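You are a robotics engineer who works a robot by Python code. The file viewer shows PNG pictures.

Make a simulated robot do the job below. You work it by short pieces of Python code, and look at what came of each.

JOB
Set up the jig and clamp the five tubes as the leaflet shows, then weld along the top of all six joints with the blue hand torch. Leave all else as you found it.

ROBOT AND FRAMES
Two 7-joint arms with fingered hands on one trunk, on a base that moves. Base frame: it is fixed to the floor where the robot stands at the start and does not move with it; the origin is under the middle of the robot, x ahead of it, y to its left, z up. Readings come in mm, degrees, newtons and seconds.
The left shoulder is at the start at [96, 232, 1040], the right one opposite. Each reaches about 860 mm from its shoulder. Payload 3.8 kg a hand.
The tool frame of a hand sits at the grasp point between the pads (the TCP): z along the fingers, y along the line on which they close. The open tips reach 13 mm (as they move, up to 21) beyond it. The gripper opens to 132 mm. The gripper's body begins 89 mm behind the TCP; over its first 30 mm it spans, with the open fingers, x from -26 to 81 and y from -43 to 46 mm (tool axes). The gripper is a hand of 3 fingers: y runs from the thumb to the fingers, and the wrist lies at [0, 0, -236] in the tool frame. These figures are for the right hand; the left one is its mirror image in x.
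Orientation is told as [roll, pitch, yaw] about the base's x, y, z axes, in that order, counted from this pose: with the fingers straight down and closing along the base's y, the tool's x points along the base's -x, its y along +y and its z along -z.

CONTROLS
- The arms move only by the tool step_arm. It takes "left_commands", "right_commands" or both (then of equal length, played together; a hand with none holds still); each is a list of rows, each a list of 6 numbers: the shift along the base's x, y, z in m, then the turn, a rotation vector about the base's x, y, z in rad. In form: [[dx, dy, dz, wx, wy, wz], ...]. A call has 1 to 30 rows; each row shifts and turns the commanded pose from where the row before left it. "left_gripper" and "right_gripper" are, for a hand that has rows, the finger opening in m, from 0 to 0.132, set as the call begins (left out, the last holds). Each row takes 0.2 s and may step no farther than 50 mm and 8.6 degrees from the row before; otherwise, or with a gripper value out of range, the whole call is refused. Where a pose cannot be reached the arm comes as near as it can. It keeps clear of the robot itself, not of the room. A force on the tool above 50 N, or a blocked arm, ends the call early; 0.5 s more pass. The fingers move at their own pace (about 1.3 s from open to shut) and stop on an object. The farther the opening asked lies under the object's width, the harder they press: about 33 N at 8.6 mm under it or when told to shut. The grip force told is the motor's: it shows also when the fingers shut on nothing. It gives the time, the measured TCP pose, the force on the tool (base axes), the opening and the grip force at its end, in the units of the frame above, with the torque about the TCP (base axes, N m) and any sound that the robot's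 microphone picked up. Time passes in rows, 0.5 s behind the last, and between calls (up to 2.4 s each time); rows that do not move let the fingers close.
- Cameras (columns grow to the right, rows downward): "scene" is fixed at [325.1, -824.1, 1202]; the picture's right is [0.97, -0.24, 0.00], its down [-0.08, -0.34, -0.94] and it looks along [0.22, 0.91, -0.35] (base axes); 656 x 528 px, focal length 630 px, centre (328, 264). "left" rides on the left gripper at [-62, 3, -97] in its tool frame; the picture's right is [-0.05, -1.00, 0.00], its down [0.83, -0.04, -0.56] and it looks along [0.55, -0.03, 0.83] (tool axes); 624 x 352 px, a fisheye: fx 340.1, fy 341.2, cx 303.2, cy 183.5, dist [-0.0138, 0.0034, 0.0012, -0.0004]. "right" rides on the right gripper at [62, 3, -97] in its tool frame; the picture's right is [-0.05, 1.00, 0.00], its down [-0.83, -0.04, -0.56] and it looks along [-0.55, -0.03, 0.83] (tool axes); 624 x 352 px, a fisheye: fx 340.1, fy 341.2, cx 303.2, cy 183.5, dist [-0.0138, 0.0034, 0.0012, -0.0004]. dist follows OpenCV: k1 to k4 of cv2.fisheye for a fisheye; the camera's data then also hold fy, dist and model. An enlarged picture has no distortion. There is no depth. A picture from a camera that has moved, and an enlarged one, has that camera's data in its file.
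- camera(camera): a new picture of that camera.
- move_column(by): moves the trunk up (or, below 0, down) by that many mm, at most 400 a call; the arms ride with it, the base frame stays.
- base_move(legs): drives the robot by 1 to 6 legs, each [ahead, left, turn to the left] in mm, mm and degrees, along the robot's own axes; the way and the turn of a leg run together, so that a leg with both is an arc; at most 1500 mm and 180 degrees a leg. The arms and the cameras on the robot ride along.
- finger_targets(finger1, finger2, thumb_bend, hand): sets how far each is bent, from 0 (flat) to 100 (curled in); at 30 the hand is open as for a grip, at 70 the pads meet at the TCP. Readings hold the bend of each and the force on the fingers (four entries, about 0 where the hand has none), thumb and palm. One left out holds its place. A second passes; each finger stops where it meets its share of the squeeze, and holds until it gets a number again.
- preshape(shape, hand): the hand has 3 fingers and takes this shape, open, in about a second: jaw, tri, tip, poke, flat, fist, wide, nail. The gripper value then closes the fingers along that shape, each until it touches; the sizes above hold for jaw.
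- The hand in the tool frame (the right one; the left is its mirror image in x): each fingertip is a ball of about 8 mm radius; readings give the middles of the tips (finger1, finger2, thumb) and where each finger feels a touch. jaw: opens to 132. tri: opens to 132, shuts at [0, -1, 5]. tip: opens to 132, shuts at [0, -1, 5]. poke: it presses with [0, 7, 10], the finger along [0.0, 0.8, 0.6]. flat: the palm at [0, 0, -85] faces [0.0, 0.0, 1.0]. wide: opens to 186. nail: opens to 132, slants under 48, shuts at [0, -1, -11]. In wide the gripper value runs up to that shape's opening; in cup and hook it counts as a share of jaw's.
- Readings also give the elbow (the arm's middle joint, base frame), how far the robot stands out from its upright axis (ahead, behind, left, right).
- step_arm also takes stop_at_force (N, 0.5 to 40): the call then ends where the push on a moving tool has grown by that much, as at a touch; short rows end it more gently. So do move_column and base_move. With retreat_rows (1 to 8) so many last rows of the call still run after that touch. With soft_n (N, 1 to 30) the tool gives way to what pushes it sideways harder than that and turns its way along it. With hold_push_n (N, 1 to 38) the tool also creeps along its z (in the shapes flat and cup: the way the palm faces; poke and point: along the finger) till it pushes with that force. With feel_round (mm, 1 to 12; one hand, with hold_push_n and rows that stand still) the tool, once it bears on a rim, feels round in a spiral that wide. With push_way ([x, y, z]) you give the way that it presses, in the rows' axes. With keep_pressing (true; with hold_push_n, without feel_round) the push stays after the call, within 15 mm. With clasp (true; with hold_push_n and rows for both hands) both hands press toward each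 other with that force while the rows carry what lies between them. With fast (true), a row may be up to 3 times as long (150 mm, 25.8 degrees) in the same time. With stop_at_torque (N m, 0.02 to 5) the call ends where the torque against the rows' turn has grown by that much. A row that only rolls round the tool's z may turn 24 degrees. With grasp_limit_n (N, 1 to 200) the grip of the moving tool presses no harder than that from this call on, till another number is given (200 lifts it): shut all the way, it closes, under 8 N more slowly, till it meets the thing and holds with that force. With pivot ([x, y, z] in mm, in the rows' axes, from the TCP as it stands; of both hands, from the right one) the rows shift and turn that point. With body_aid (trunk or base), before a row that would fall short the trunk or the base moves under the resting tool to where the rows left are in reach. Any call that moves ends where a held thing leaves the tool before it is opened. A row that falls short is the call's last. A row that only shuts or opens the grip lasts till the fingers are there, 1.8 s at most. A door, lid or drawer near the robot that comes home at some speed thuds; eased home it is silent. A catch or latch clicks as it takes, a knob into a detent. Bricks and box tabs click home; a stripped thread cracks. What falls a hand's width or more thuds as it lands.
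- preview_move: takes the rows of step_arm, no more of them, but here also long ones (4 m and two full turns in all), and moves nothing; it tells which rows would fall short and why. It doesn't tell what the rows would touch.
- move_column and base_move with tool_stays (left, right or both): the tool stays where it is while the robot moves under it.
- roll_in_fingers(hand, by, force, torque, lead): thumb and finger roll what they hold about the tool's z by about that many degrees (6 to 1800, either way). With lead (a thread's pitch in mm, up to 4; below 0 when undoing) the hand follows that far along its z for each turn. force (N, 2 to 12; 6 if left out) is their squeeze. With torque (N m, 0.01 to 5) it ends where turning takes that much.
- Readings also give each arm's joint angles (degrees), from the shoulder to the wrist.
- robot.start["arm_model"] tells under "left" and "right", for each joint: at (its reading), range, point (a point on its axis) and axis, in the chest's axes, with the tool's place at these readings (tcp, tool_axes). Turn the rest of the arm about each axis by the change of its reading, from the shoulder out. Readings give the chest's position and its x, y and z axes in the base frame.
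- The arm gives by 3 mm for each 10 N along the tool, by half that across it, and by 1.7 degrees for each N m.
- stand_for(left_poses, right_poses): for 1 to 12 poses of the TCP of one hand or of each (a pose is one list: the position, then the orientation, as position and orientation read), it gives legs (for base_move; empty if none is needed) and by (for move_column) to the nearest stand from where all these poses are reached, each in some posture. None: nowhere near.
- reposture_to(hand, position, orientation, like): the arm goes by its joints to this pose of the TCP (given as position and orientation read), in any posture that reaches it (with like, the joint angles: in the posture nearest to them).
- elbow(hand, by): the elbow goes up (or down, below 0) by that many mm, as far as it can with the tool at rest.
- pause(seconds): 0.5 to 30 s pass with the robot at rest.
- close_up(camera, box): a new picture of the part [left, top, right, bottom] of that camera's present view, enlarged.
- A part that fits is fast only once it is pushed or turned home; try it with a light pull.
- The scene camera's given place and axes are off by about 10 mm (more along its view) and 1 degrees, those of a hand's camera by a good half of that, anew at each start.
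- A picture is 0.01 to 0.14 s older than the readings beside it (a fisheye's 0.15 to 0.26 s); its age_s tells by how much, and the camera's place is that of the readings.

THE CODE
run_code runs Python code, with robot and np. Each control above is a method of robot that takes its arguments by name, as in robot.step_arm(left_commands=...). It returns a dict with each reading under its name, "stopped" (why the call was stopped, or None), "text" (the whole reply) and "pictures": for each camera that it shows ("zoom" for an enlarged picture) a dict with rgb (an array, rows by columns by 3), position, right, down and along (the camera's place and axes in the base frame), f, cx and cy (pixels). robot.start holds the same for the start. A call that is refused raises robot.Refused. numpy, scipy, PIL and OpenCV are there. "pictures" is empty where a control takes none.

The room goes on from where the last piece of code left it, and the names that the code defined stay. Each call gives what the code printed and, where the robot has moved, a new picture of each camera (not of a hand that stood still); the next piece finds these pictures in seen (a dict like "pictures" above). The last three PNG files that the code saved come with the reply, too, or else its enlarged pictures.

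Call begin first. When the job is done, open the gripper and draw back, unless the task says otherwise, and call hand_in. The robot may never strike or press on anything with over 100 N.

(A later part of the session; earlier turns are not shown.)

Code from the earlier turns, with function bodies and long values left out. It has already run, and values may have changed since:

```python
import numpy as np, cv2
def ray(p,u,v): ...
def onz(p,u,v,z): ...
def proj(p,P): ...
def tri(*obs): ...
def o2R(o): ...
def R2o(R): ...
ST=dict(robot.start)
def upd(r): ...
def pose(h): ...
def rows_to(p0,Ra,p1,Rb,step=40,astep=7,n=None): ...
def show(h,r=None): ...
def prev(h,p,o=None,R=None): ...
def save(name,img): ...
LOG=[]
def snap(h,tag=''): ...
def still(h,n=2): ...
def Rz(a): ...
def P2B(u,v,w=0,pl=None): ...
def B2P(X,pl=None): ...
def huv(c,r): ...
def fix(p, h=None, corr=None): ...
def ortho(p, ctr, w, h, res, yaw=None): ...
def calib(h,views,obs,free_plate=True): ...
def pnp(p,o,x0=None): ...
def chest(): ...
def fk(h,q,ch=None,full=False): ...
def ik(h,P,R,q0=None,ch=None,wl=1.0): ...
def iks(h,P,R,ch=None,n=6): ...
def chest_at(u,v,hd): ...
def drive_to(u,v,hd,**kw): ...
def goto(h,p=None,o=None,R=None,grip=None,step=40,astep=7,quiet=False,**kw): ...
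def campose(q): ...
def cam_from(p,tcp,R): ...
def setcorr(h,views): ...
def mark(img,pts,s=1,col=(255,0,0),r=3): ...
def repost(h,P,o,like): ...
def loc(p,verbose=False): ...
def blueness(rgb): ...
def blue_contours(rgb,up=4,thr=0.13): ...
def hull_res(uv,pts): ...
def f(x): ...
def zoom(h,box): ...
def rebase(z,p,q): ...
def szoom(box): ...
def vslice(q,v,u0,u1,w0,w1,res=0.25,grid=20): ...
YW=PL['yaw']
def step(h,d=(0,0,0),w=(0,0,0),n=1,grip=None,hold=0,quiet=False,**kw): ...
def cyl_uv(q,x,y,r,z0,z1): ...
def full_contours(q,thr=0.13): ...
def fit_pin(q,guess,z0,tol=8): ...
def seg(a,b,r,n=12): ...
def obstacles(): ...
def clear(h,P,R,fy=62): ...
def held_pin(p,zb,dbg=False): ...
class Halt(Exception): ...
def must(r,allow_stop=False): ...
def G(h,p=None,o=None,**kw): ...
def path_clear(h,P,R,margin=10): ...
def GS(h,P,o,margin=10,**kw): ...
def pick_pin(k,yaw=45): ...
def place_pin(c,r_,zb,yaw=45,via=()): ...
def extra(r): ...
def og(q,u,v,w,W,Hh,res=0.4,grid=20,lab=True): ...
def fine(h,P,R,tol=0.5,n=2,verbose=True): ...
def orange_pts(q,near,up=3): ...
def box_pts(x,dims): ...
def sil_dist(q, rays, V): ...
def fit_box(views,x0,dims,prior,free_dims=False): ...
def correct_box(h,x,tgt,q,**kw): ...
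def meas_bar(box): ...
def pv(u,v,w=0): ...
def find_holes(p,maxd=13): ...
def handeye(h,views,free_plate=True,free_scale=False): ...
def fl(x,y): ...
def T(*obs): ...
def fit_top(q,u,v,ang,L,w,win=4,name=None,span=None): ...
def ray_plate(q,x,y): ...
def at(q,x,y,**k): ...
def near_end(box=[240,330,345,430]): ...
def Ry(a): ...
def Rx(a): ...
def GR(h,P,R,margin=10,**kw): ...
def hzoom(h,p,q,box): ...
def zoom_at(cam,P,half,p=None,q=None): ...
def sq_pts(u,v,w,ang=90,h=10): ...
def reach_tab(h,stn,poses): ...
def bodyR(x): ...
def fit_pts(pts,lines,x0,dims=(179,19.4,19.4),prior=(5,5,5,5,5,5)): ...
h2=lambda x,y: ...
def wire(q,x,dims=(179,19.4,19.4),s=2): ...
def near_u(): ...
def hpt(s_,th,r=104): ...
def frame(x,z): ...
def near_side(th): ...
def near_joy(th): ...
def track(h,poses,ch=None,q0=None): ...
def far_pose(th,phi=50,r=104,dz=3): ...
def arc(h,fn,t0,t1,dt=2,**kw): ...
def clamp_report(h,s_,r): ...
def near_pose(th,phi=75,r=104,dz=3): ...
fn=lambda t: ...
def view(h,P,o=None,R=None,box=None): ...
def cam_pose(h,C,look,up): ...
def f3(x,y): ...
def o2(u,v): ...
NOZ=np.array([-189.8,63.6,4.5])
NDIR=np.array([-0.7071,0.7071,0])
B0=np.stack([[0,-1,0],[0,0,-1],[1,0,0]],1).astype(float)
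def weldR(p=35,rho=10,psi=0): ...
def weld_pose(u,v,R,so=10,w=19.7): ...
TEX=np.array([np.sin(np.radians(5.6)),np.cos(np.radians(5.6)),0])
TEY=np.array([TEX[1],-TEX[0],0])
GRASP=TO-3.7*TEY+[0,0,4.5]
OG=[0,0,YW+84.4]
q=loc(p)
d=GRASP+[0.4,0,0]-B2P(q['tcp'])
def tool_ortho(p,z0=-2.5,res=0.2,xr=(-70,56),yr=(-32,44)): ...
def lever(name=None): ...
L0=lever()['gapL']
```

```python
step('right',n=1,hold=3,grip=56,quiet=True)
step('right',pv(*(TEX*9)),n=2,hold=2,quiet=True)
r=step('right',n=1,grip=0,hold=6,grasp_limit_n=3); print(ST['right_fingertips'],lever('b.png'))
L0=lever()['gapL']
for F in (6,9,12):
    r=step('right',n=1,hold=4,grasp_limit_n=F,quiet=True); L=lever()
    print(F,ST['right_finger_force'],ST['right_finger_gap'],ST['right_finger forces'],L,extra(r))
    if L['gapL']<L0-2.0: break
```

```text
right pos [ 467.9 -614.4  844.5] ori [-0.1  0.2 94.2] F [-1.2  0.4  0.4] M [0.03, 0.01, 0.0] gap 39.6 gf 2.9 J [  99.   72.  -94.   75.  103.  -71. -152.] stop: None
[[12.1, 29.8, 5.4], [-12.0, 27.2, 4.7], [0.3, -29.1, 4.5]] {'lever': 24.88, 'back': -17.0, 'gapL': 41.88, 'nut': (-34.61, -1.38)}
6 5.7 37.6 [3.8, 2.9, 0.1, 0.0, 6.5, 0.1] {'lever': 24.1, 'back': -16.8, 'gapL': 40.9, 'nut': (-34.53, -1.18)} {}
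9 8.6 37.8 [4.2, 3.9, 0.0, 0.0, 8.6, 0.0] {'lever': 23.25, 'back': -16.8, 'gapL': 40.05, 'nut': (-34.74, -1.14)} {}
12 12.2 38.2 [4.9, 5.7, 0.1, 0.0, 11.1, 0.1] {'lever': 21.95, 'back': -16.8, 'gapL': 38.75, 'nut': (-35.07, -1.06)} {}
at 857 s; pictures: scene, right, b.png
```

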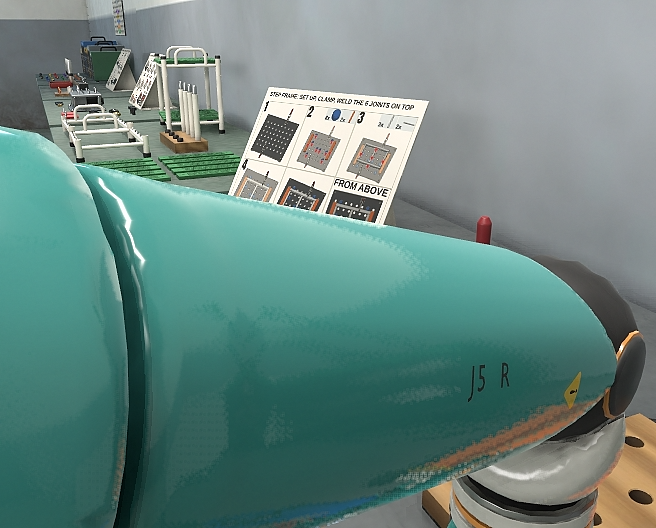

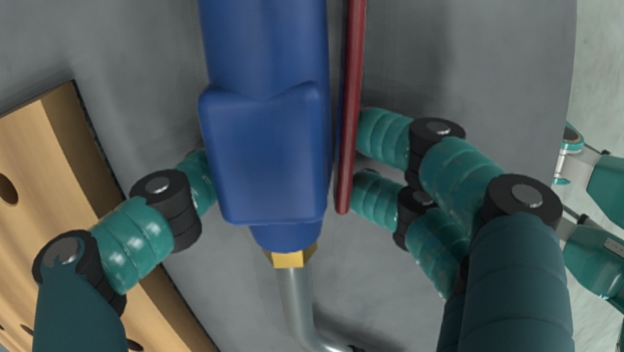

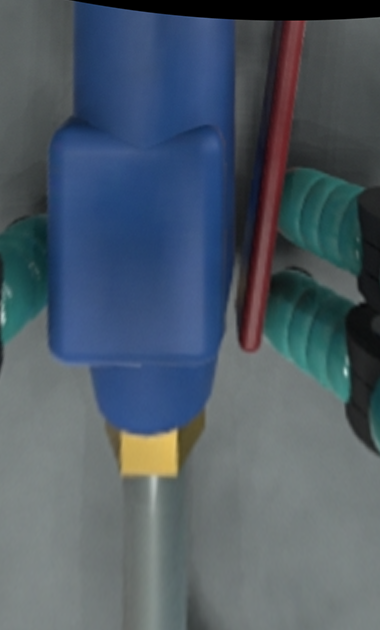

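```python
def lever_line(p):
    im,xs,ys=tool_ortho(p); a=im.astype(np.float32); s_=a.sum(2)+20
    red=((a[...,0]-a[...,1])/s_>0.16)&(a[...,0]-a[...,2]>15)&(a[...,1]<a[...,2]*1.25+6); red&=(ys[None]>8)&(ys[None]<32)
    n=red.sum(1); I=np.where((n>10)&(xs<46)&(xs>-11))[0]; yc=(red[I]*ys).sum(1)/n[I]
    k=np.polyfit(xs[I],yc,1); return round(float(np.degrees(np.arctan(k[0]))),2),round(float(k[1]),2),round(float(xs[n>5].min()),1)
for p in LOG[-5:]: print(lever_line(p))
step('right',n=1,hold=3,grasp_limit_n=9,quiet=True); print(lever(),lever_line(LOG[-1]))
upd(robot.pause(seconds=1)); F0=np.array(ST['right_force']); print(F0,ST['right_moment'])
for i in range(3):
    r=step('right',[0,0,2],n=1,hold=4,quiet=True); print(Rz(YW).T@ST['right_mean force'],np.round(Rz(YW).T@ST['right_moment'],2).tolist(),lever(),lever_line(LOG[-1]),r['stopped'])
```

```text
(8.0, 19.6, -13.8)
(8.0, 19.61, -13.8)
(7.03, 19.47, -13.8)
(5.98, 19.35, -13.8)
(4.44, 19.06, -14.0)
{'lever': 22.16, 'back': -16.8, 'gapL': 38.96, 'nut': (-34.83, -1.13)} (4.73, 19.09, -14.0)
[ 0.6  0.2 -1.2] [-0.01, 0.01, 0.01]
[ 0.1  0.  -3.3] [-0.02, 0.0, 0.06] {'lever': 22.4, 'back': -16.6, 'gapL': 39.0, 'nut': (-34.49, -1.07)} (5.05, 19.09, -13.6) None
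[ 0.  -0.1 -4.7] [0.0, 0.0, 0.01] {'lever': 22.35, 'back': -16.6, 'gapL': 38.95, 'nut': (-34.86, -1.05)} (4.93, 19.12, -13.8) None
[ 0.2 -0.3 -5.1] [0.02, -0.01, 0.01] {'lever': 22.28, 'back': -16.4, 'gapL': 38.68, 'nut': (-35.13, -1.09)} (4.8, 19.13, -14.0) None
at 862 s; pictures: scene, right
```

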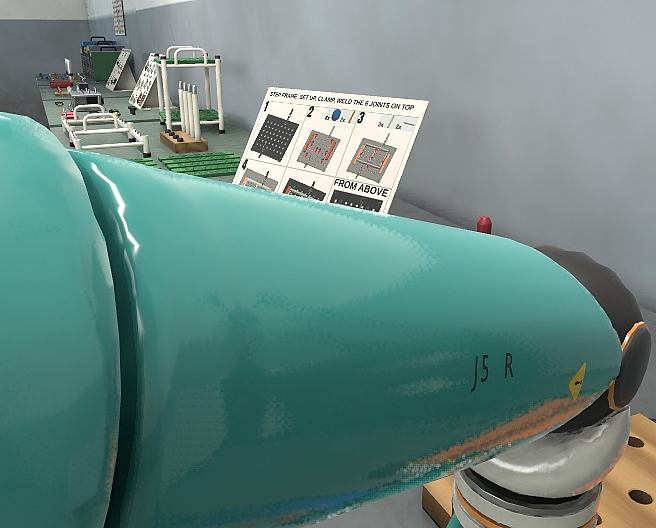

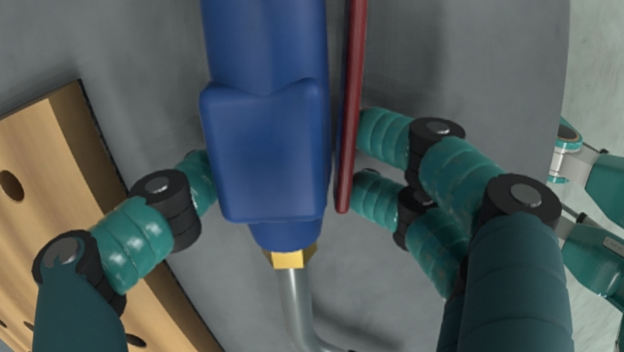

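```python
show('right'); show('left')
print(NOZ,NDIR)
```

```text
right pos [ 466.9 -615.7  847.9] ori [-0.1  0.1 94.2] F [-0.3  0.3 -5.4] M [0.02, -0.01, 0.01] gap 37.9 gf 9.2 J [ 100.   73.  -93.   75.  103.  -72. -153.] stop: None
left pos [  50.2  -13.3 1104.9] ori [ 0.   0.  99.5] F [-0.5  0.1 -0.6] M [0.02, -0.01, 0.01] gap 131.4 gf 0.0 J [132. 106. -70. 139. -47. 102.  66.] stop: None
[-189.8   63.6    4.5] [-0.7  0.7  0. ]
at 862 s; pictures: none, as the robot has not moved
```

```python
print(lever(), lever_line(LOG[-1]))
r=step('right',(0,0,60),n=8,hold=2)
print(lever(), lever_line(LOG[-1]))
p=snap('scene'); save('s.png',p['rgb'])
```

```text
{'lever': 22.3, 'back': -16.4, 'gapL': 38.7, 'nut': (-35.12, -1.11)} (4.79, 19.15, -13.8)
right pos [ 467.7 -616.1  910. ] ori [ 0.   0.  94.2] F [-0.3 -0.9 -6.3] M [0.07, -0.01, -0.01] gap 37.9 gf 8.9 J [ 105.   75.  -92.   76.  105.  -78. -153.] stop: None
{'lever': 20.93, 'back': -14.6, 'gapL': 35.53, 'nut': (-35.53, -0.73)} (2.95, 18.91, -12.8)
at 864 s; pictures: scene, right, s.png
```

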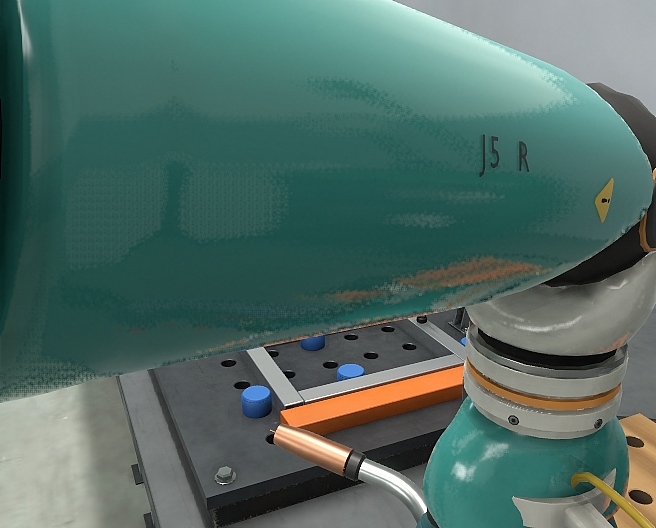

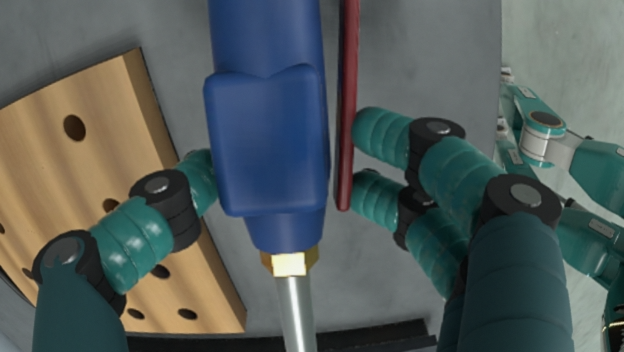

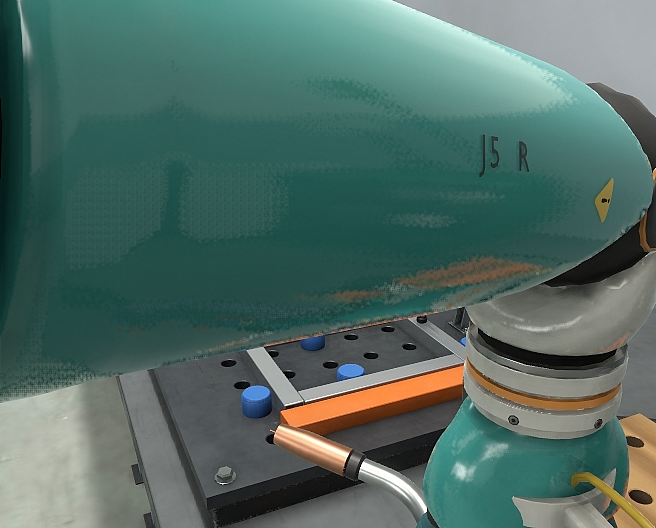

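```python
rs=[p for p in LOG if p['h']=='right'][-2:]
save('a.png',np.vstack([rs[0]['rgb'],rs[1]['rgb']]))
save('b.png',np.hstack([tool_ortho(rs[0])[0],tool_ortho(rs[1])[0]]))
print(lever(), lever_line(LOG[-1]))
save('c.png',LOG[-1]['rgb'])
```

```text
{'lever': 20.92, 'back': -14.6, 'gapL': 35.52, 'nut': (-35.44, -0.61)} (2.95, 18.91, -12.8)
at 864 s; pictures: a.png, b.png, c.png
```

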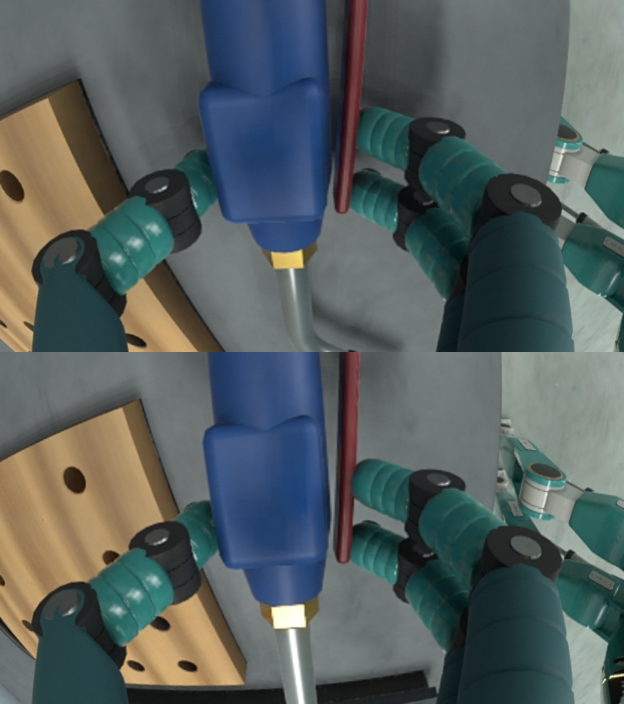

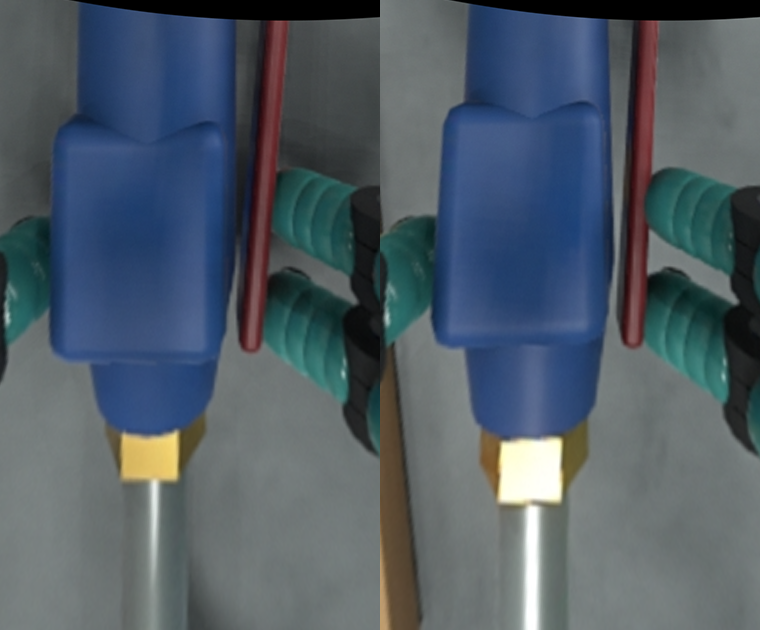

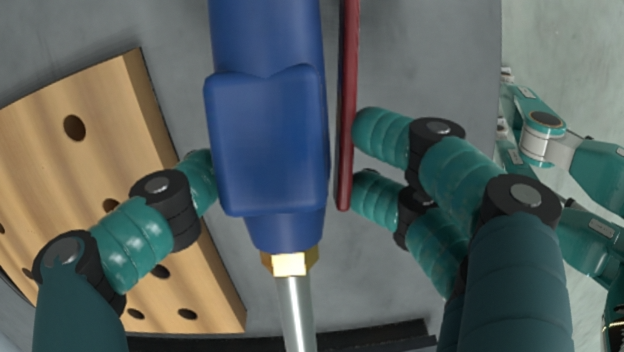

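```python
print(np.round(B2P(ST['right_elbow'])), np.round(B2P(pose('right')[0])), np.round(B2P(ST['left_elbow'])))
for C,tg in [((-400,-130,120),(-107,-520,20)),((-380,-200,60),(-107,-520,20))]:
    for up in [(0,0,1),(0,0,-1)]:
        P,R=cam_pose('left',C,np.array(tg)-np.array(C),up)
        print(C,up,np.round(B2P(P)),np.round(R2o(R)), np.round(B2P(P+R@[0,0,-236])))
        print(prev('left',P,R=R))
```

```text
[-389. -540.  343.] [-107. -461.   55.] [-548.  459.  407.]
(-400, -130, 120) (0, 0, 1) [-333. -219.   96.] [173. -68. 144.] [-464.  -44.    7.]
left hand would fall short: row 1, 2, 3, 4, 5, 6, 7, 8, 9 (row 1: joint 4 at its end (1 is at the shoulder); short by 23.0 mm and 8.0 degrees; another posture of the arm reaches the last pose; with body_aid the robot looks for a place from which the rows are in reach)
left fingertips at the last pose, as now bent (base frame): [[252.0, -364.0, 968.0], [260.0, -369.0, 946.0], [155.0, -476.0, 951.0]]
{'stopped': None, 'text': 'left hand would fall short: row 1, 2, 3, 4, 5, 6, 7, 8, 9 (row 1: joint 4 at its end (1 is at the shoulder); short by 23.0 mm and 8.0 degrees; another posture of the arm reaches the last pose; with body_aid the robot looks for a place from which the rows are in reach)\nleft fingertips at the last pose, as now bent (base frame): [[252.0, -364.0, 968.0], [260.0, -369.0, 946.0], [155.0, -476.0, 951.0]]', 'left hand would fall short': 'row 1, 2, 3, 4, 5, 6, 7, 8, 9 (row 1: joint 4 at its end (1 is at the shoulder); short by 23.0 mm and 8.0 degrees; another posture of the arm reaches the last pose; with body_aid the robot looks for a place from which the rows are in reach)', 'left fingertips at the last pose, as now bent (base frame)': [[252.0, -364.0, 968.0], [260.0, -369.0, 946.0], [155.0, -476.0,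 951.0]], 'pictures': {}}
(-400, -130, 120) (0, 0, -1) [-333. -220.   98.] [ -3.  45. 133.] [-433.  -87.  266.]
left hand would fall short: row 2, 3, 4, 5 (row 2: joint 4, 6 at its end (1 is at the shoulder); short by 37.0 mm and 4.0 degrees; another posture of the arm reaches the last pose; with body_aid the robot looks for a place from which the rows are in reach)
left fingertips at the last pose, as now bent (base frame): [[147.0, -467.0, 940.0], [159.0, -480.0, 957.0], [258.0, -367.0, 954.0]]
{'stopped': None, 'text': 'left hand would fall short: row 2, 3, 4, 5 (row 2: joint 4, 6 at its end (1 is at the shoulder); short by 37.0 mm and 4.0 degrees; another posture of the arm reaches the last pose; with body_aid the robot looks for a place from which the rows are in reach)\nleft fingertips at the last pose, as now bent (base frame): [[147.0, -467.0, 940.0], [159.0, -480.0, 957.0], [258.0, -367.0, 954.0]]', 'left hand would fall short': 'row 2, 3, 4, 5 (row 2: joint 4, 6 at its end (1 is at the shoulder); short by 37.0 mm and 4.0 degrees; another posture of the arm reaches the last pose; with body_aid the robot looks for a place from which the rows are in reach)', 'left fingertips at the last pose, as now bent (base frame)': [[147.0, -467.0, 940.0], [159.0, -480.0, 957.0], [258.0, -367.0, 954.0]], 'pictures': {}}
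(-380, -200, 60) (0, 0, 1) [-306. -286.   48.] [175. -62. 146.] [-441. -128.  -64.]
left hand would fall short: row 1, 2, 3, 4, 5, 6, 7, 8, 9 (row 1: joint 4 at its end (1 is at the shoulder); short by 26.0 mm and 8.0 degrees; another posture of the arm reaches the last pose; with body_aid the robot looks for a place from which the rows are in reach)
left fingertips at the last pose, as now bent (base frame): [[285.0, -421.0, 920.0], [295.0, -427.0, 899.0], [197.0, -540.0, 903.0]]
{'stopped': None, 'text': 'left hand would fall short: row 1, 2, 3, 4, 5, 6, 7, 8, 9 (row 1: joint 4 at its end (1 is at the shoulder); short by 26.0 mm and 8.0 degrees; another posture of the arm reaches the last pose; with body_aid the robot looks for a place from which the rows are in reach)\nleft fingertips at the last pose, as now bent (base frame): [[285.0, -421.0, 920.0], [295.0, -427.0, 899.0], [197.0, -540.0, 903.0]]', 'left hand would fall short': 'row 1, 2, 3, 4, 5, 6, 7, 8, 9 (row 1: joint 4 at its end (1 is at the shoulder); short by 26.0 mm and 8.0 degrees; another posture of the arm reaches the last pose; with body_aid the robot looks for a place from which the rows are in reach)', 'left fingertips at the last pose, as now bent (base frame)': [[285.0, -421.0, 920.0], [295.0, -427.0, 899.0], [197.0, -540.0, 903.0]], 'pictures': {}}
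(-380, -200, 60) (0, 0, -1) [-306. -287.   50.] [ -3.  51. 136.] [-425. -148.  199.]
left hand would fall short: row 2, 3, 4 (row 2: joint 4, 6 at its end (1 is at the shoulder); short by 36.0 mm and 4.0 degrees; another posture of the arm reaches the last pose; with body_aid the robot looks for a place from which the rows are in reach)
left fingertips at the last pose, as now bent (base frame): [[190.0, -533.0, 891.0], [201.0, -543.0, 910.0], [292.0, -425.0, 906.0]]
{'stopped': None, 'text': 'left hand would fall short: row 2, 3, 4 (row 2: joint 4, 6 at its end (1 is at the shoulder); short by 36.0 mm and 4.0 degrees; another posture of the arm reaches the last pose; with body_aid the robot looks for a place from which the rows are in reach)\nleft fingertips at the last pose, as now bent (base frame): [[190.0, -533.0, 891.0], [201.0, -543.0, 910.0], [292.0, -425.0, 906.0]]', 'left hand would fall short': 'row 2, 3, 4 (row 2: joint 4, 6 at its end (1 is at the shoulder); short by 36.0 mm and 4.0 degrees; another posture of the arm reaches the last pose; with body_aid the robot looks for a place from which the rows are in reach)', 'left fingertips at the last pose, as now bent (base frame)': [[190.0, -533.0, 891.0], [201.0, -543.0, 910.0], [292.0, -425.0, 906.0]], 'pictures': {}}
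at 864 s; pictures: scene
```

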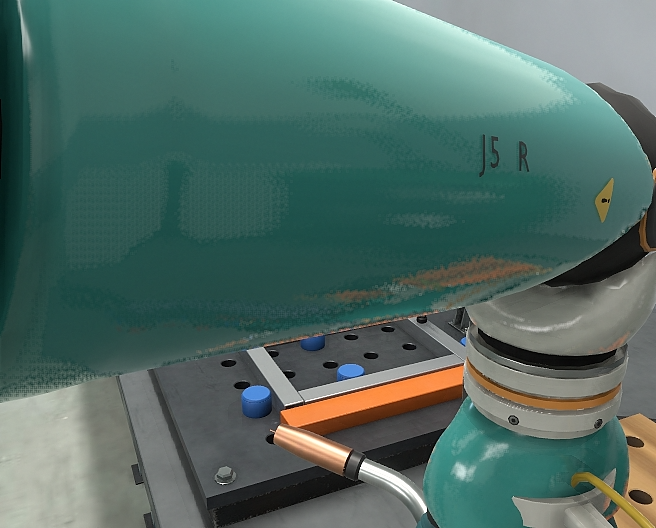

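```python
def pv_(h,P,R):
    p0,Ra=pose(h); rows=rows_to(p0,Ra,np.array(P,float),R,40,7)
    r=robot.preview_move(**{h+'_commands':[list(map(float,x)) for x in rows[:30]]})
    return r['text'].split('\n')[0]
GS('left',P2B(-290,130,251),[0,0,YW+90])
C=np.array((-320,-90,170)); tg=np.array((-107,-520,20))
P,R=cam_pose('left',C,tg-C,(0,0,-1)); print(np.round(B2P(P)),np.round(R2o(R)),pv_('left',P,R), clear('left',P,R))
```

```text
[-272. -188.  137.] [ -2.  39. 123.] every row is in reach 162.16030271744768
at 865 s; pictures: scene, left
```

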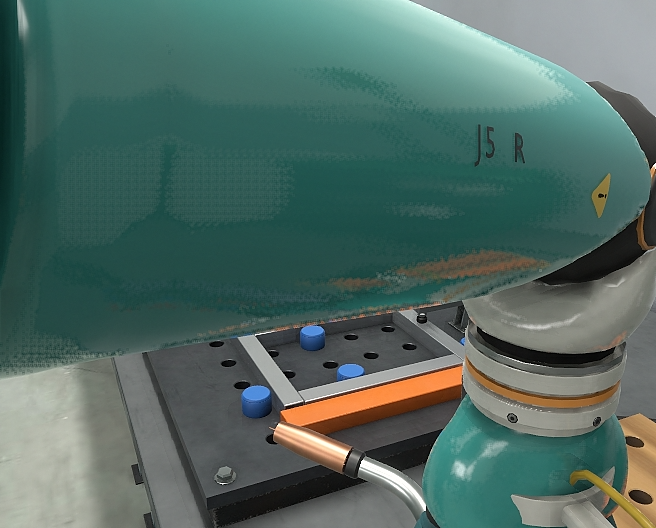

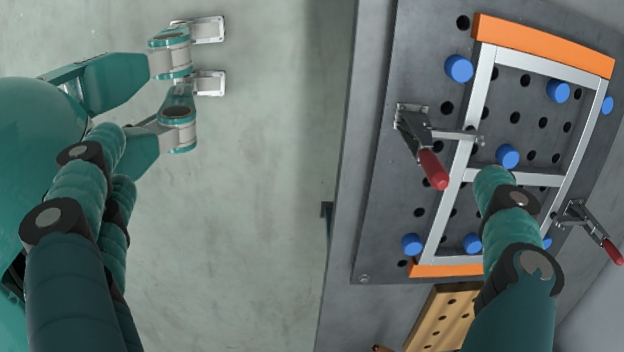

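```python
C=np.array((-335,-70,170)); tg=np.array((-107,-520,20))
P,R=cam_pose('left',C,tg-C,(0,0,-1)); print(pv_('left',P,R))
GR('left',P,R); still('left',2)
p=snap('left'); q=loc(p,True)
z=zoom('left',[180,90,440,300]); save('a.png',np.ascontiguousarray(z['rgb'][::-1,::-1]))
show('right'); print(lever())
```

```text
every row is in reach
loc 0 [0.0, 0.0, 0.0, 0.0, 0.0, 0.0] None
right pos [ 468.2 -615.1  907.7] ori [ 0.   0.1 94.2] F [ 0.4 -0.8 -6.7] M [0.03, -0.03, 0.0] gap 37.9 gf 9.0 J [ 106.   76.  -92.   77.  104.  -79. -153.] stop: None
{'lever': 20.89, 'back': -14.2, 'gapL': 35.09, 'nut': (-35.49, -1.08)}
at 869 s; pictures: scene, left, a.png
```

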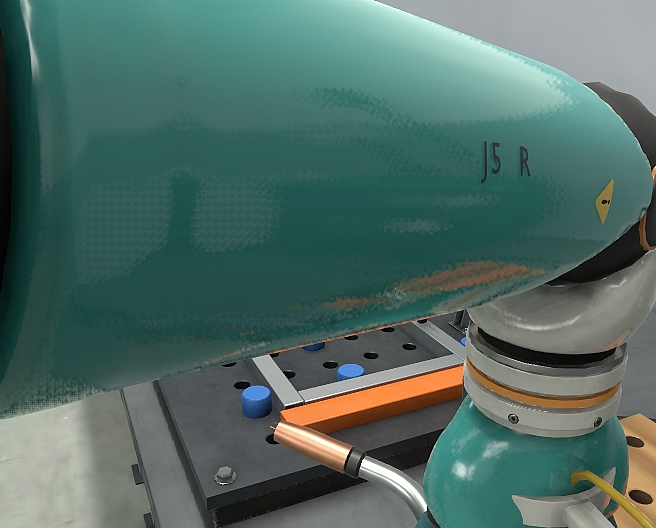

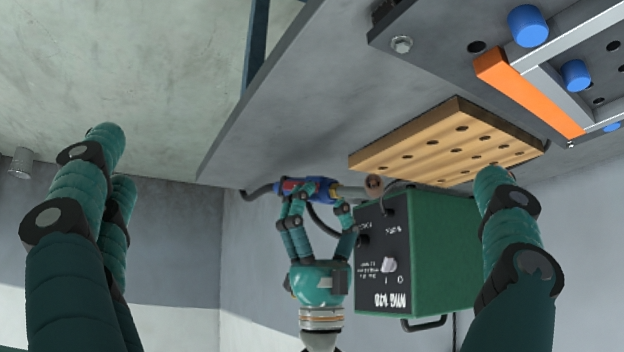

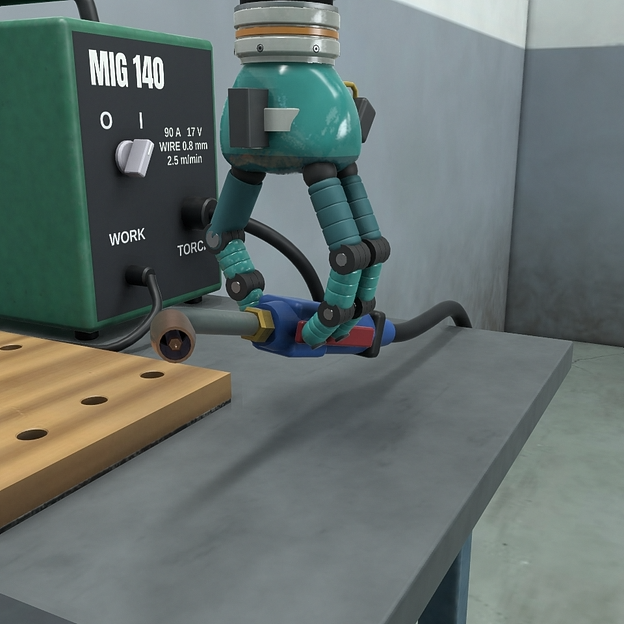

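```python
pl=p; ql=q
z1=hzoom('left',pl,ql,[262,160,392,230]); save('a.png',np.ascontiguousarray(z1['rgb'][::-1,::-1])); print(z1['rgb'].shape)
z2=szoom([255,405,355,485]); save('b.png',z2['rgb']); print(z2['rgb'].shape)
print({k:ST[k] for k in ST if k.startswith('right') and ('touch' in k or 'tip' in k or 'finger' in k or 'bend' in k)})
```

```text
(624, 624, 3)
(528, 656, 3)
{'right_finger_gap': 37.9, 'right_finger_force': 9.0, 'right_bend': [57.0, 59.0, 59.0], 'right_finger forces': [4.3, 4.6, 0.0, 0.0, 9.1, 0.0], 'right_fingertips': [[12.4, 29.2, 6.0], [-11.8, 26.2, 5.3], [-0.5, -27.3, 3.5]], 'right_touch': [[12.3, 23.2, 6.8], [-11.0, 21.2, 4.4], [0.9, -22.1, 4.6]]}
at 869 s; pictures: a.png, b.png
```

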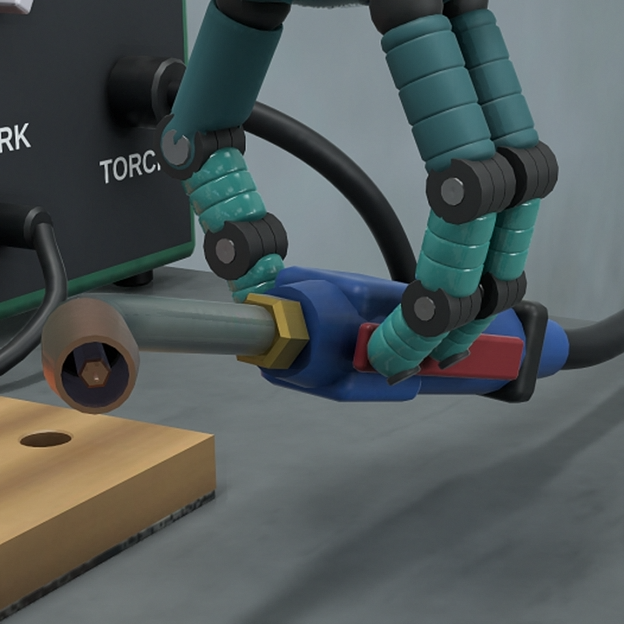

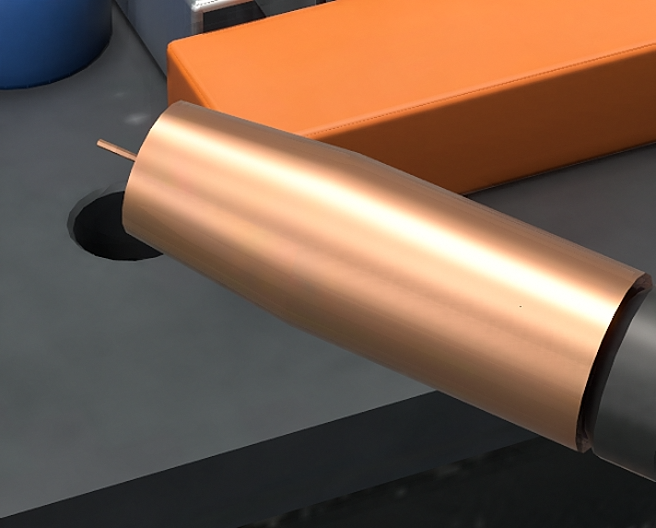

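```python
W=T((z1,623-96,623-378),(z2,98,142)); print(W)
def intool(X,h='right'):
    P,R=pose(h); return (P2B(*X)-P)@R
Wt=intool(W if not isinstance(W,tuple) else W[0]); print(np.round(Wt,1), np.degrees(np.arctan2(-Wt[2],-Wt[0])))
```

```text
(array([-162.8, -279.1,   90.7]), [0.9, 0.9])
[-174.2   74.4  -38.1] 12.343998720790333
at 869 s; pictures: none, as the robot has not moved
```

```python
Pg=np.array([-107.4,-460.7,-12.])
print(np.round(B2P(pose('right')[0]),1))
G('right',P2B(Pg[0],Pg[1],20),OG,step=8); still('right',2); show('right'); print(lever())
G('right',P2B(Pg[0],Pg[1],-4),OG,step=5); still('right',2); show('right'); print(lever())
r=goto('right',P2B(Pg[0],Pg[1],-12),OG,step=2); still('right',2); show('right'); print(lever(),lever_line(LOG[-1]))
print(np.round(B2P(pose('right')[0]),1), ST['right_touch'])
p=snap('left'); z1=hzoom('left',p,loc(p),[262,130,392,230]); save('a.png',np.ascontiguousarray(z1['rgb'][::-1,::-1]))
```

```text
[-106.5 -460.1   52.9]
right pos [ 466.5 -615.   875. ] ori [-0.1  0.1 94.7] F [-0.5 -0.1 -6.3] M [0.01, 0.0, -0.03] gap 37.9 gf 8.9 J [ 102.   75.  -92.   77.  103.  -76. -153.] stop: None
{'lever': 21.06, 'back': -14.8, 'gapL': 35.86, 'nut': (-34.43, -0.52)}
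right pos [ 468.  -616.5  853.3] ori [-0.1  0.3 94.6] F [ 0.4  0.5 -5.2] M [-0.06, -0.01, -0.03] gap 38.1 gf 9.3 J [ 100.   74.  -91.   76.  102.  -73. -153.] stop: None
{'lever': 21.19, 'back': -16.4, 'gapL': 37.59, 'nut': (-33.06, -1.82)}
right pos [ 466.6 -615.9  845.5] ori [-0.2 -0.1 94.1] F [ 1.5 -1.4  4.1] M [-0.04, 0.07, 0.02] gap 38.7 gf 9.0 J [  99.   73.  -92.   76.  103.  -72. -153.] stop: None
right pos [ 466.6 -615.8  845. ] ori [-0.2 -0.1 94.1] F [ 3.2 -1.5  3.3] M [-0.04, 0.06, 0.0] gap 39.6 gf 9.0 J [  99.   73.  -92.   76.  103.  -72. -153.] stop: None
{'lever': 21.58, 'back': -18.6, 'gapL': 40.18, 'nut': (-32.97, -1.56)} (5.17, 18.18, -11.4)
[-108.2 -460.5   -9.8] [[11.7, 22.2, 4.4], [-11.0, 20.1, 4.1], [-0.3, -22.2, 3.7]]
at 875 s; pictures: scene, right, a.png
```

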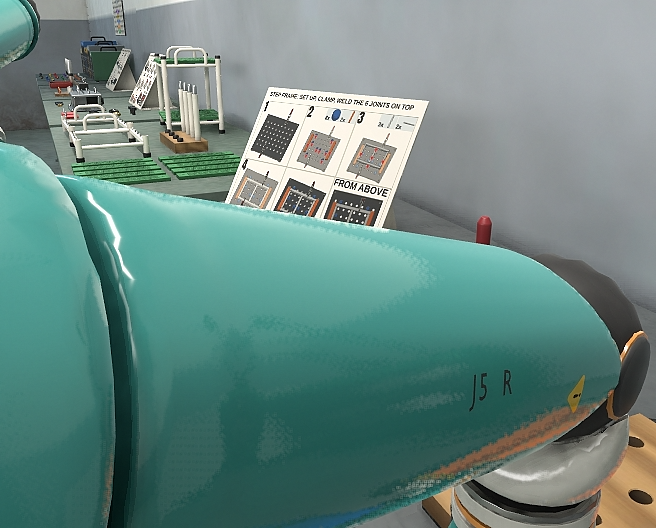

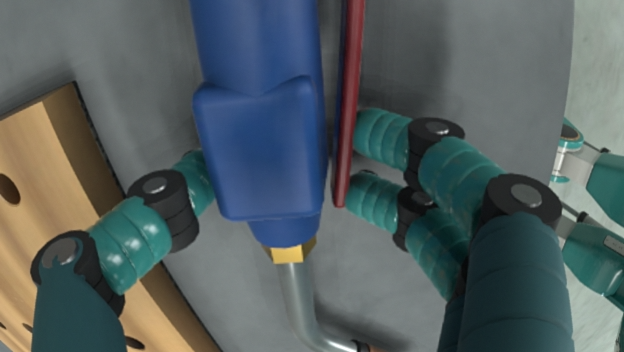

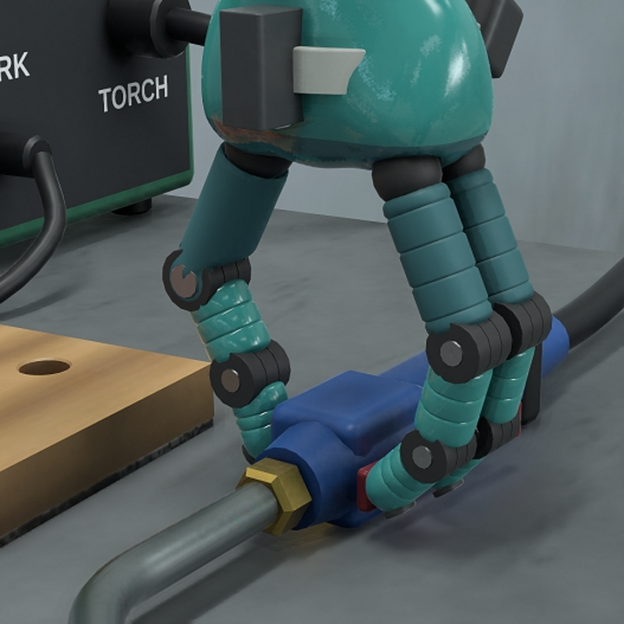

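```python
r=step('right',(0,0,0),n=1,grip=62,hold=4)
print(np.round(B2P(pose('right')[0]),1))
print(lever('a.png'),lever_line(LOG[-1]))
print(B0, TEX, TEY, GRASP)
```

```text
right pos [ 466.5 -616.1  846. ] ori [-0.1 -0.1 94.1] F [-0.3  0.  -0.3] M [0.01, -0.03, 0.01] gap 62.0 gf 0.1 J [  99.   73.  -92.   76.  103.  -72. -153.] stop: None
[-108.3 -460.8   -8.8]
{'lever': 22.41, 'back': -18.6, 'gapL': 41.01, 'nut': (-32.57, -1.99)} (6.75, 17.94, -10.8)
[[ 0.  0.  1.]
 [-1.  0.  0.]
 [ 0. -1.  0.]] [0.1 1.  0. ] [ 1.  -0.1  0. ] [-108.7 -469.6  -12.2]
at 878 s; pictures: scene, right, a.png
```

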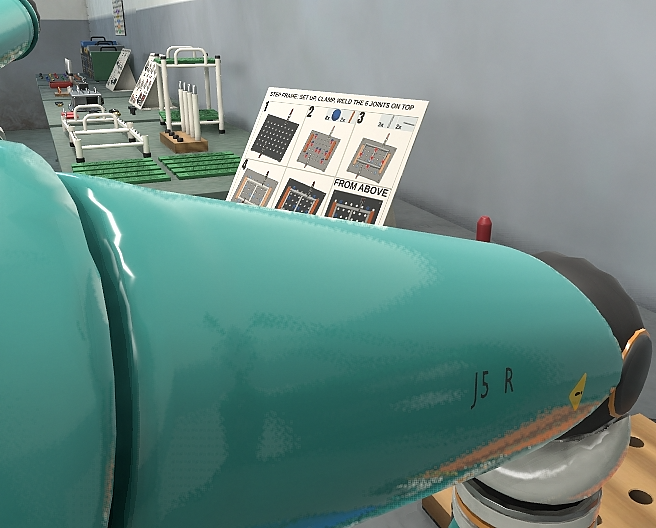

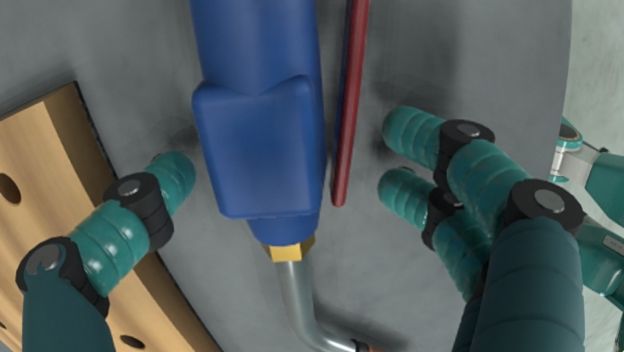

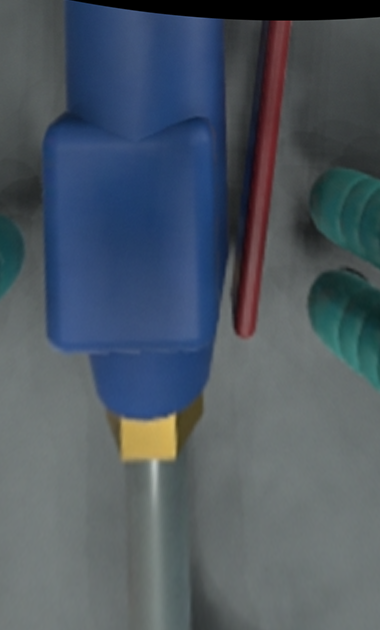

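```python
Pn=B2P(pose('right')[0]); Pg=Pn-7*TEX; Pg[2]=-13; Pg[0]+=0.5
G('right',P2B(*Pg),OG,step=4); still('right',2); print(np.round(B2P(pose('right')[0]),1), np.round(R2o(pose('right')[1]),1))
print(lever('a.png'),lever_line(LOG[-1]))
RG=o2R(OG)
def rollR(pitch,roll,yaw=0):  # pitch nose up about tool y, then roll about tool x
    return Rz(yaw)@RG@Ry(-pitch)@Rx(roll)
R=rollR(12,0); print('nose dir',np.round((-R[:,0])@Rz(YW),2)); R=rollR(12,90); print(np.round(Rz(-YW)@R,2))
```

```text
right pos [ 468.5 -621.4  837.1] ori [ 0.  -0.2 94.7] F [ 0.5 -0.5  0.2] M [-0.02, -0.03, -0.02] gap 62.0 gf 0.0 J [  98.   73.  -92.   75.  103.  -71. -154.] stop: None
  !!! SHORT 5.1 0.3 ['time_s: 878.7', "right joints allow a turn about the tool's z of: [330.0, -10.0]", 'trunk travel left (down, up): [-427.0, 55.0]', 'robot x, y, heading: [-158.9, -329.7, 9.8]', 'stands out: [642.0, 280.0, 397.0, 541.0]', 'chest position: [-136.7, -326.5, 1130.6]', 'chest axes: [[0.9285, 0.1574, -0.3363], [-0.1671, 0.9859, 0.0], [0.3316, 0.0562, 0.9417]]']
Traceback (most recent call last):
  File "code130", line 3, in <module>
    G('right',P2B(*Pg),OG,step=4); still('right',2); print(np.round(B2P(pose('right')[0]),1), np.round(R2o(pose('right')[1]),1))
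    ~^^^^^^^^^^^^^^^^^^^^^^^^^^^^
  File "code33", line 7, in G
    kw.setdefault('quiet',True); return must(goto(h,p,o,**kw))
                                        ~~~~^^^^^^^^^^^^^^^^^^
  File "code33", line 4, in must
    if r.get('short') or (r['stopped'] and not allow_stop): raise Halt(str(r['stopped']))
                                                            ^^^^^^^^^^^^^^^^^^^^^^^^^^^^^
Halt: None
at 879 s; pictures: scene, right
```

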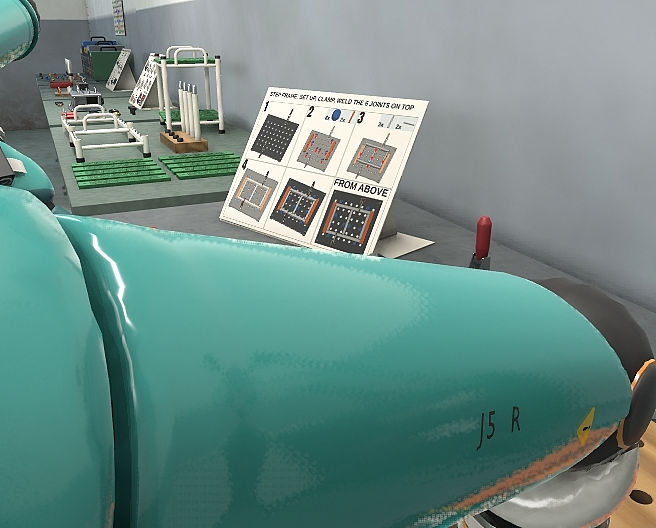

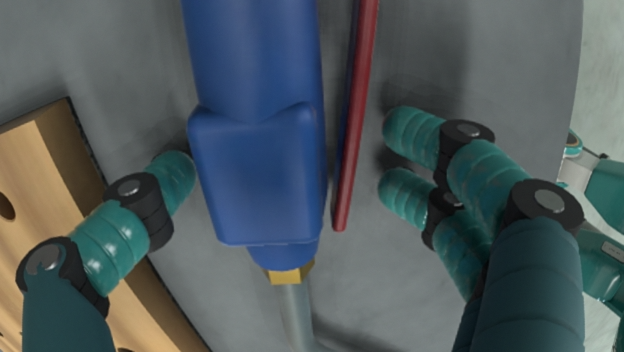

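```python
still('right',2); print(np.round(B2P(pose('right')[0]),1))
dw=-13-B2P(pose('right')[0])[2]
step('right',(0,0,dw),n=2,hold=3)
print(np.round(B2P(pose('right')[0]),1), np.round(R2o(pose('right')[1]),1))
print(lever('a.png'),lever_line(LOG[-1]))
RG=o2R(OG)
def rollR(pitch,roll,yaw=0):  # pitch nose up about tool y, then roll about tool x
    return Rz(yaw)@RG@Ry(-pitch)@Rx(roll)
R=rollR(12,0); print('nose dir',np.round((-R[:,0])@Rz(YW),2)); R=rollR(12,90); print(np.round(Rz(-YW)@R,2))
```

```text
[-107.3 -466.4  -17.7]
right pos [ 467.1 -622.6  842.3] ori [-0.1 -0.3 94.7] F [0.2 0.8 0. ] M [0.01, 0.0, -0.02] gap 62.0 gf 0.0 J [  98.   73.  -92.   75.  103.  -72. -154.] stop: None
[-108.9 -467.3  -12.5] [-0.1 -0.3 94.7]
{'lever': 23.7, 'back': -19.8, 'gapL': 43.5, 'nut': (-42.5, -2.59)} (7.28, 18.89, -20.6)
nose dir [0.1 1.  0.2]
[[-0.1  0.   1. ]
 [-1.   0.2 -0.1]
 [-0.2 -1.  -0. ]]
at 880 s; pictures: scene, right, a.png
```

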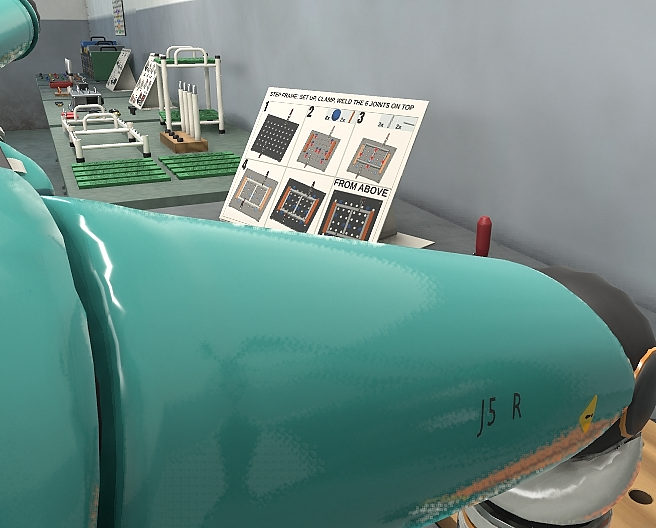

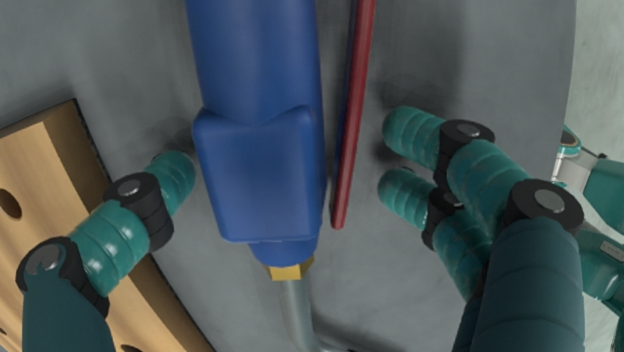

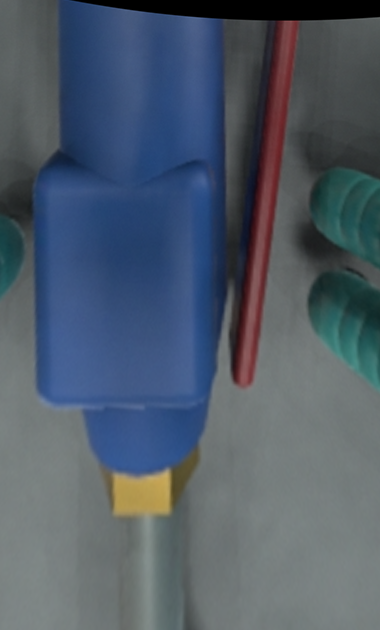

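```python
Pg=B2P(pose('right')[0]); PG2=Pg.copy()
WP=[(P2B(Pg[0],Pg[1],12),rollR(2,0)),(P2B(Pg[0],Pg[1],48),rollR(7,28)),(P2B(Pg[0],Pg[1],80),rollR(7,56)),(P2B(Pg[0],Pg[1],120),rollR(3,82))]
track('right',WP)
def multi_rows(h,WP,step=25,astep=7):
    p0,Ra=pose(h); rows=[]
    for P,R in WP:
        rows+=rows_to(p0,Ra,P,R,step,astep); p0,Ra=np.array(P,float),R
    return [list(map(float,x)) for x in rows]
rows=multi_rows('right',WP); print(len(rows))
print(robot.preview_move(right_commands=rows)['text'])
Rw=weldR(35,8,5); NOZ=np.array([-187.3,63.6,4.5])
track('right',WP[-1:]+[(P2B(-110,-430,230),weldR(25,8,0)),(P2B(-110,-330,260),Rw),weld_pose(89,-150,Rw,60),weld_pose(89,150,Rw,60),weld_pose(-89,150,Rw,60),weld_pose(-89,-150,Rw,60)])
```

```text
[90, 74, -75, 75, 97, -80, -154] 0.0 18 elbow [-395.7 -550.9  292.3]
    [84, 94, -73, 105, 82, -49, -135] 0.0 37 elbow [-485.4 -603.1  327.3]
    [51, 100, -48, 122, 28, -39, -91] 0.0 22 elbow [-537.2 -621.7  315.7]
    [33, 93, -38, 127, -21, -52, -65] 0.0 17 elbow [-548.5 -627.5  270.8]
14
every row is in reach
right fingertips at the last pose, as now bent (base frame): [[468.0, -632.0, 935.0], [466.0, -609.0, 936.0], [478.0, -624.0, 1014.0]]
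    [42, 96, -49, 127, -22, -54, -61] 0.0 17 elbow [-540.4 -625.2  287. ]
    [25, 100, -11, 132, 4, -47, -108] 0.0 12 elbow [-562.8 -626.6  317.1]
    [66, 91, -41, 139, 13, -61, -127] 0.0 5 elbow [-492.8 -609.1  302.2]
    [108, 61, -91, 84, 8, -39, -114] 0.0 56 elbow [-336.5 -476.5  332.1]
    [116, 15, -90, 49, 18, -51, -120] 0.0 38 elbow [-295.  -224.3  309.5]
    [124, 27, -95, 99, 20, -86, -104] 0.0 29 elbow [-295.2 -276.8  369.2]
    [102, 80, -84, 129, 5, -64, -114] 0.0 15 elbow [-410.9 -557.5  338.2]
at 880 s; pictures: scene
```

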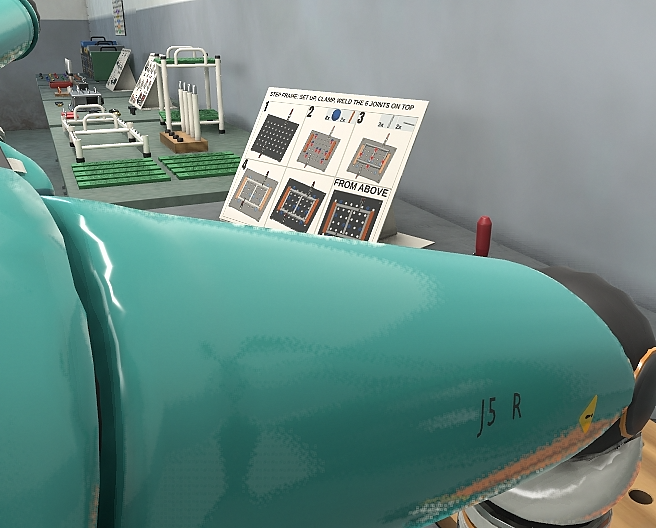

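```python
def st_():
    l=lever(); ll=lever_line(LOG[-1])
    print('  ff',ST['right_finger forces'],'gap',ST['right_finger_gap'],'touch',ST['right_touch'],l,ll)
def runWP(h,WP,step=25,astep=7,hold=0,**kw):
    rows=multi_rows(h,WP,step,astep)+[[0.]*6]*hold
    while rows:
        r=upd(robot.step_arm(**{h+'_commands':rows[:30]},**kw)); rows=rows[30:]
        if r['stopped']: break
    show(h,r); ex=extra(r)
    if ex: print('  ',ex)
    if r['stopped']: raise Halt(r['stopped'])
    e=np.linalg.norm(pose(h)[0]-WP[-1][0])
    if e>8: raise Halt('short %.1f'%e)
    return r
r=step('right',(0,0,0),n=1,grip=0,hold=5,grasp_limit_n=9); st_()
runWP('right',WP[:2],step=12,astep=6); st_()
im1=LOG[-1]['rgb']
fs=sum(ST['right_finger forces'][:2]); th=ST['right_finger forces'][4]
lim=max(6.5,min(9,9-(fs-9.5)*0.8)); print('limit',lim)
runWP('right',WP[2:3],step=12,astep=6,grasp_limit_n=lim); st_()
im2=LOG[-1]['rgb']
save('a.png',np.vstack([im1,im2]))
p=snap('left'); save('b.png',np.ascontiguousarray(p['rgb'][::-1,::-1]))
```

```text
right pos [ 467.5 -623.9  842.8] ori [ 0.  -0.3 94.8] F [ 1.7  0.5 -0.1] M [-0.02, -0.06, 0.03] gap 39.3 gf 9.1 J [  98.   73.  -92.   75.  103.  -72. -154.] stop: None
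  ff [3.5, 3.6, 0.1, 0.1, 8.7, 0.0] gap 39.3 touch [[11.9, 22.3, 4.9], [-11.9, 20.2, 5.6], [-0.4, -23.5, 4.7]] {'lever': 21.55, 'back': -19.2, 'gapL': 40.75, 'nut': (-43.21, -2.24)} (4.16, 18.84, -20.8)
right pos [ 465.9 -620.5  901.7] ori [-28.   -7.   94.2] F [-0.6 -2.1 -7.4] M [0.06, 0.04, -0.05] gap 38.4 gf 8.6 J [  95.   94.  -87.  105.   83.  -46. -134.] stop: None
   {'heard': 'click'}
  ff [4.2, 4.9, 0.0, 0.0, 6.2, 0.0] gap 38.4 touch [[11.8, 22.4, 5.4], [-11.0, 20.8, 4.6], [0.1, -20.2, 4.1]] {'lever': 20.57, 'back': -15.0, 'gapL': 35.57, 'nut': (-44.48, -3.3)} (1.79, 19.42, -20.8)
limit 9
right pos [ 468.1 -625.1  934.6] ori [-55.7  -7.2  94.6] F [ 0.8 -1.  -6.9] M [0.13, 0.11, -0.05] gap 38.8 gf 9.0 J [ 82. 102. -82. 122.  23. -36. -83.] stop: None
  ff [5.4, 5.7, 0.0, 0.1, 5.7, 0.0] gap 38.8 touch [[12.4, 23.2, 5.3], [-11.3, 20.9, 5.1], [-0.8, -20.8, 3.9]] {'lever': 21.77, 'back': -11.0, 'gapL': 32.77, 'nut': (-51.85, 4.72)} (3.65, 19.45, -21.8)
at 886 s; pictures: scene, right, a.png, b.png
```

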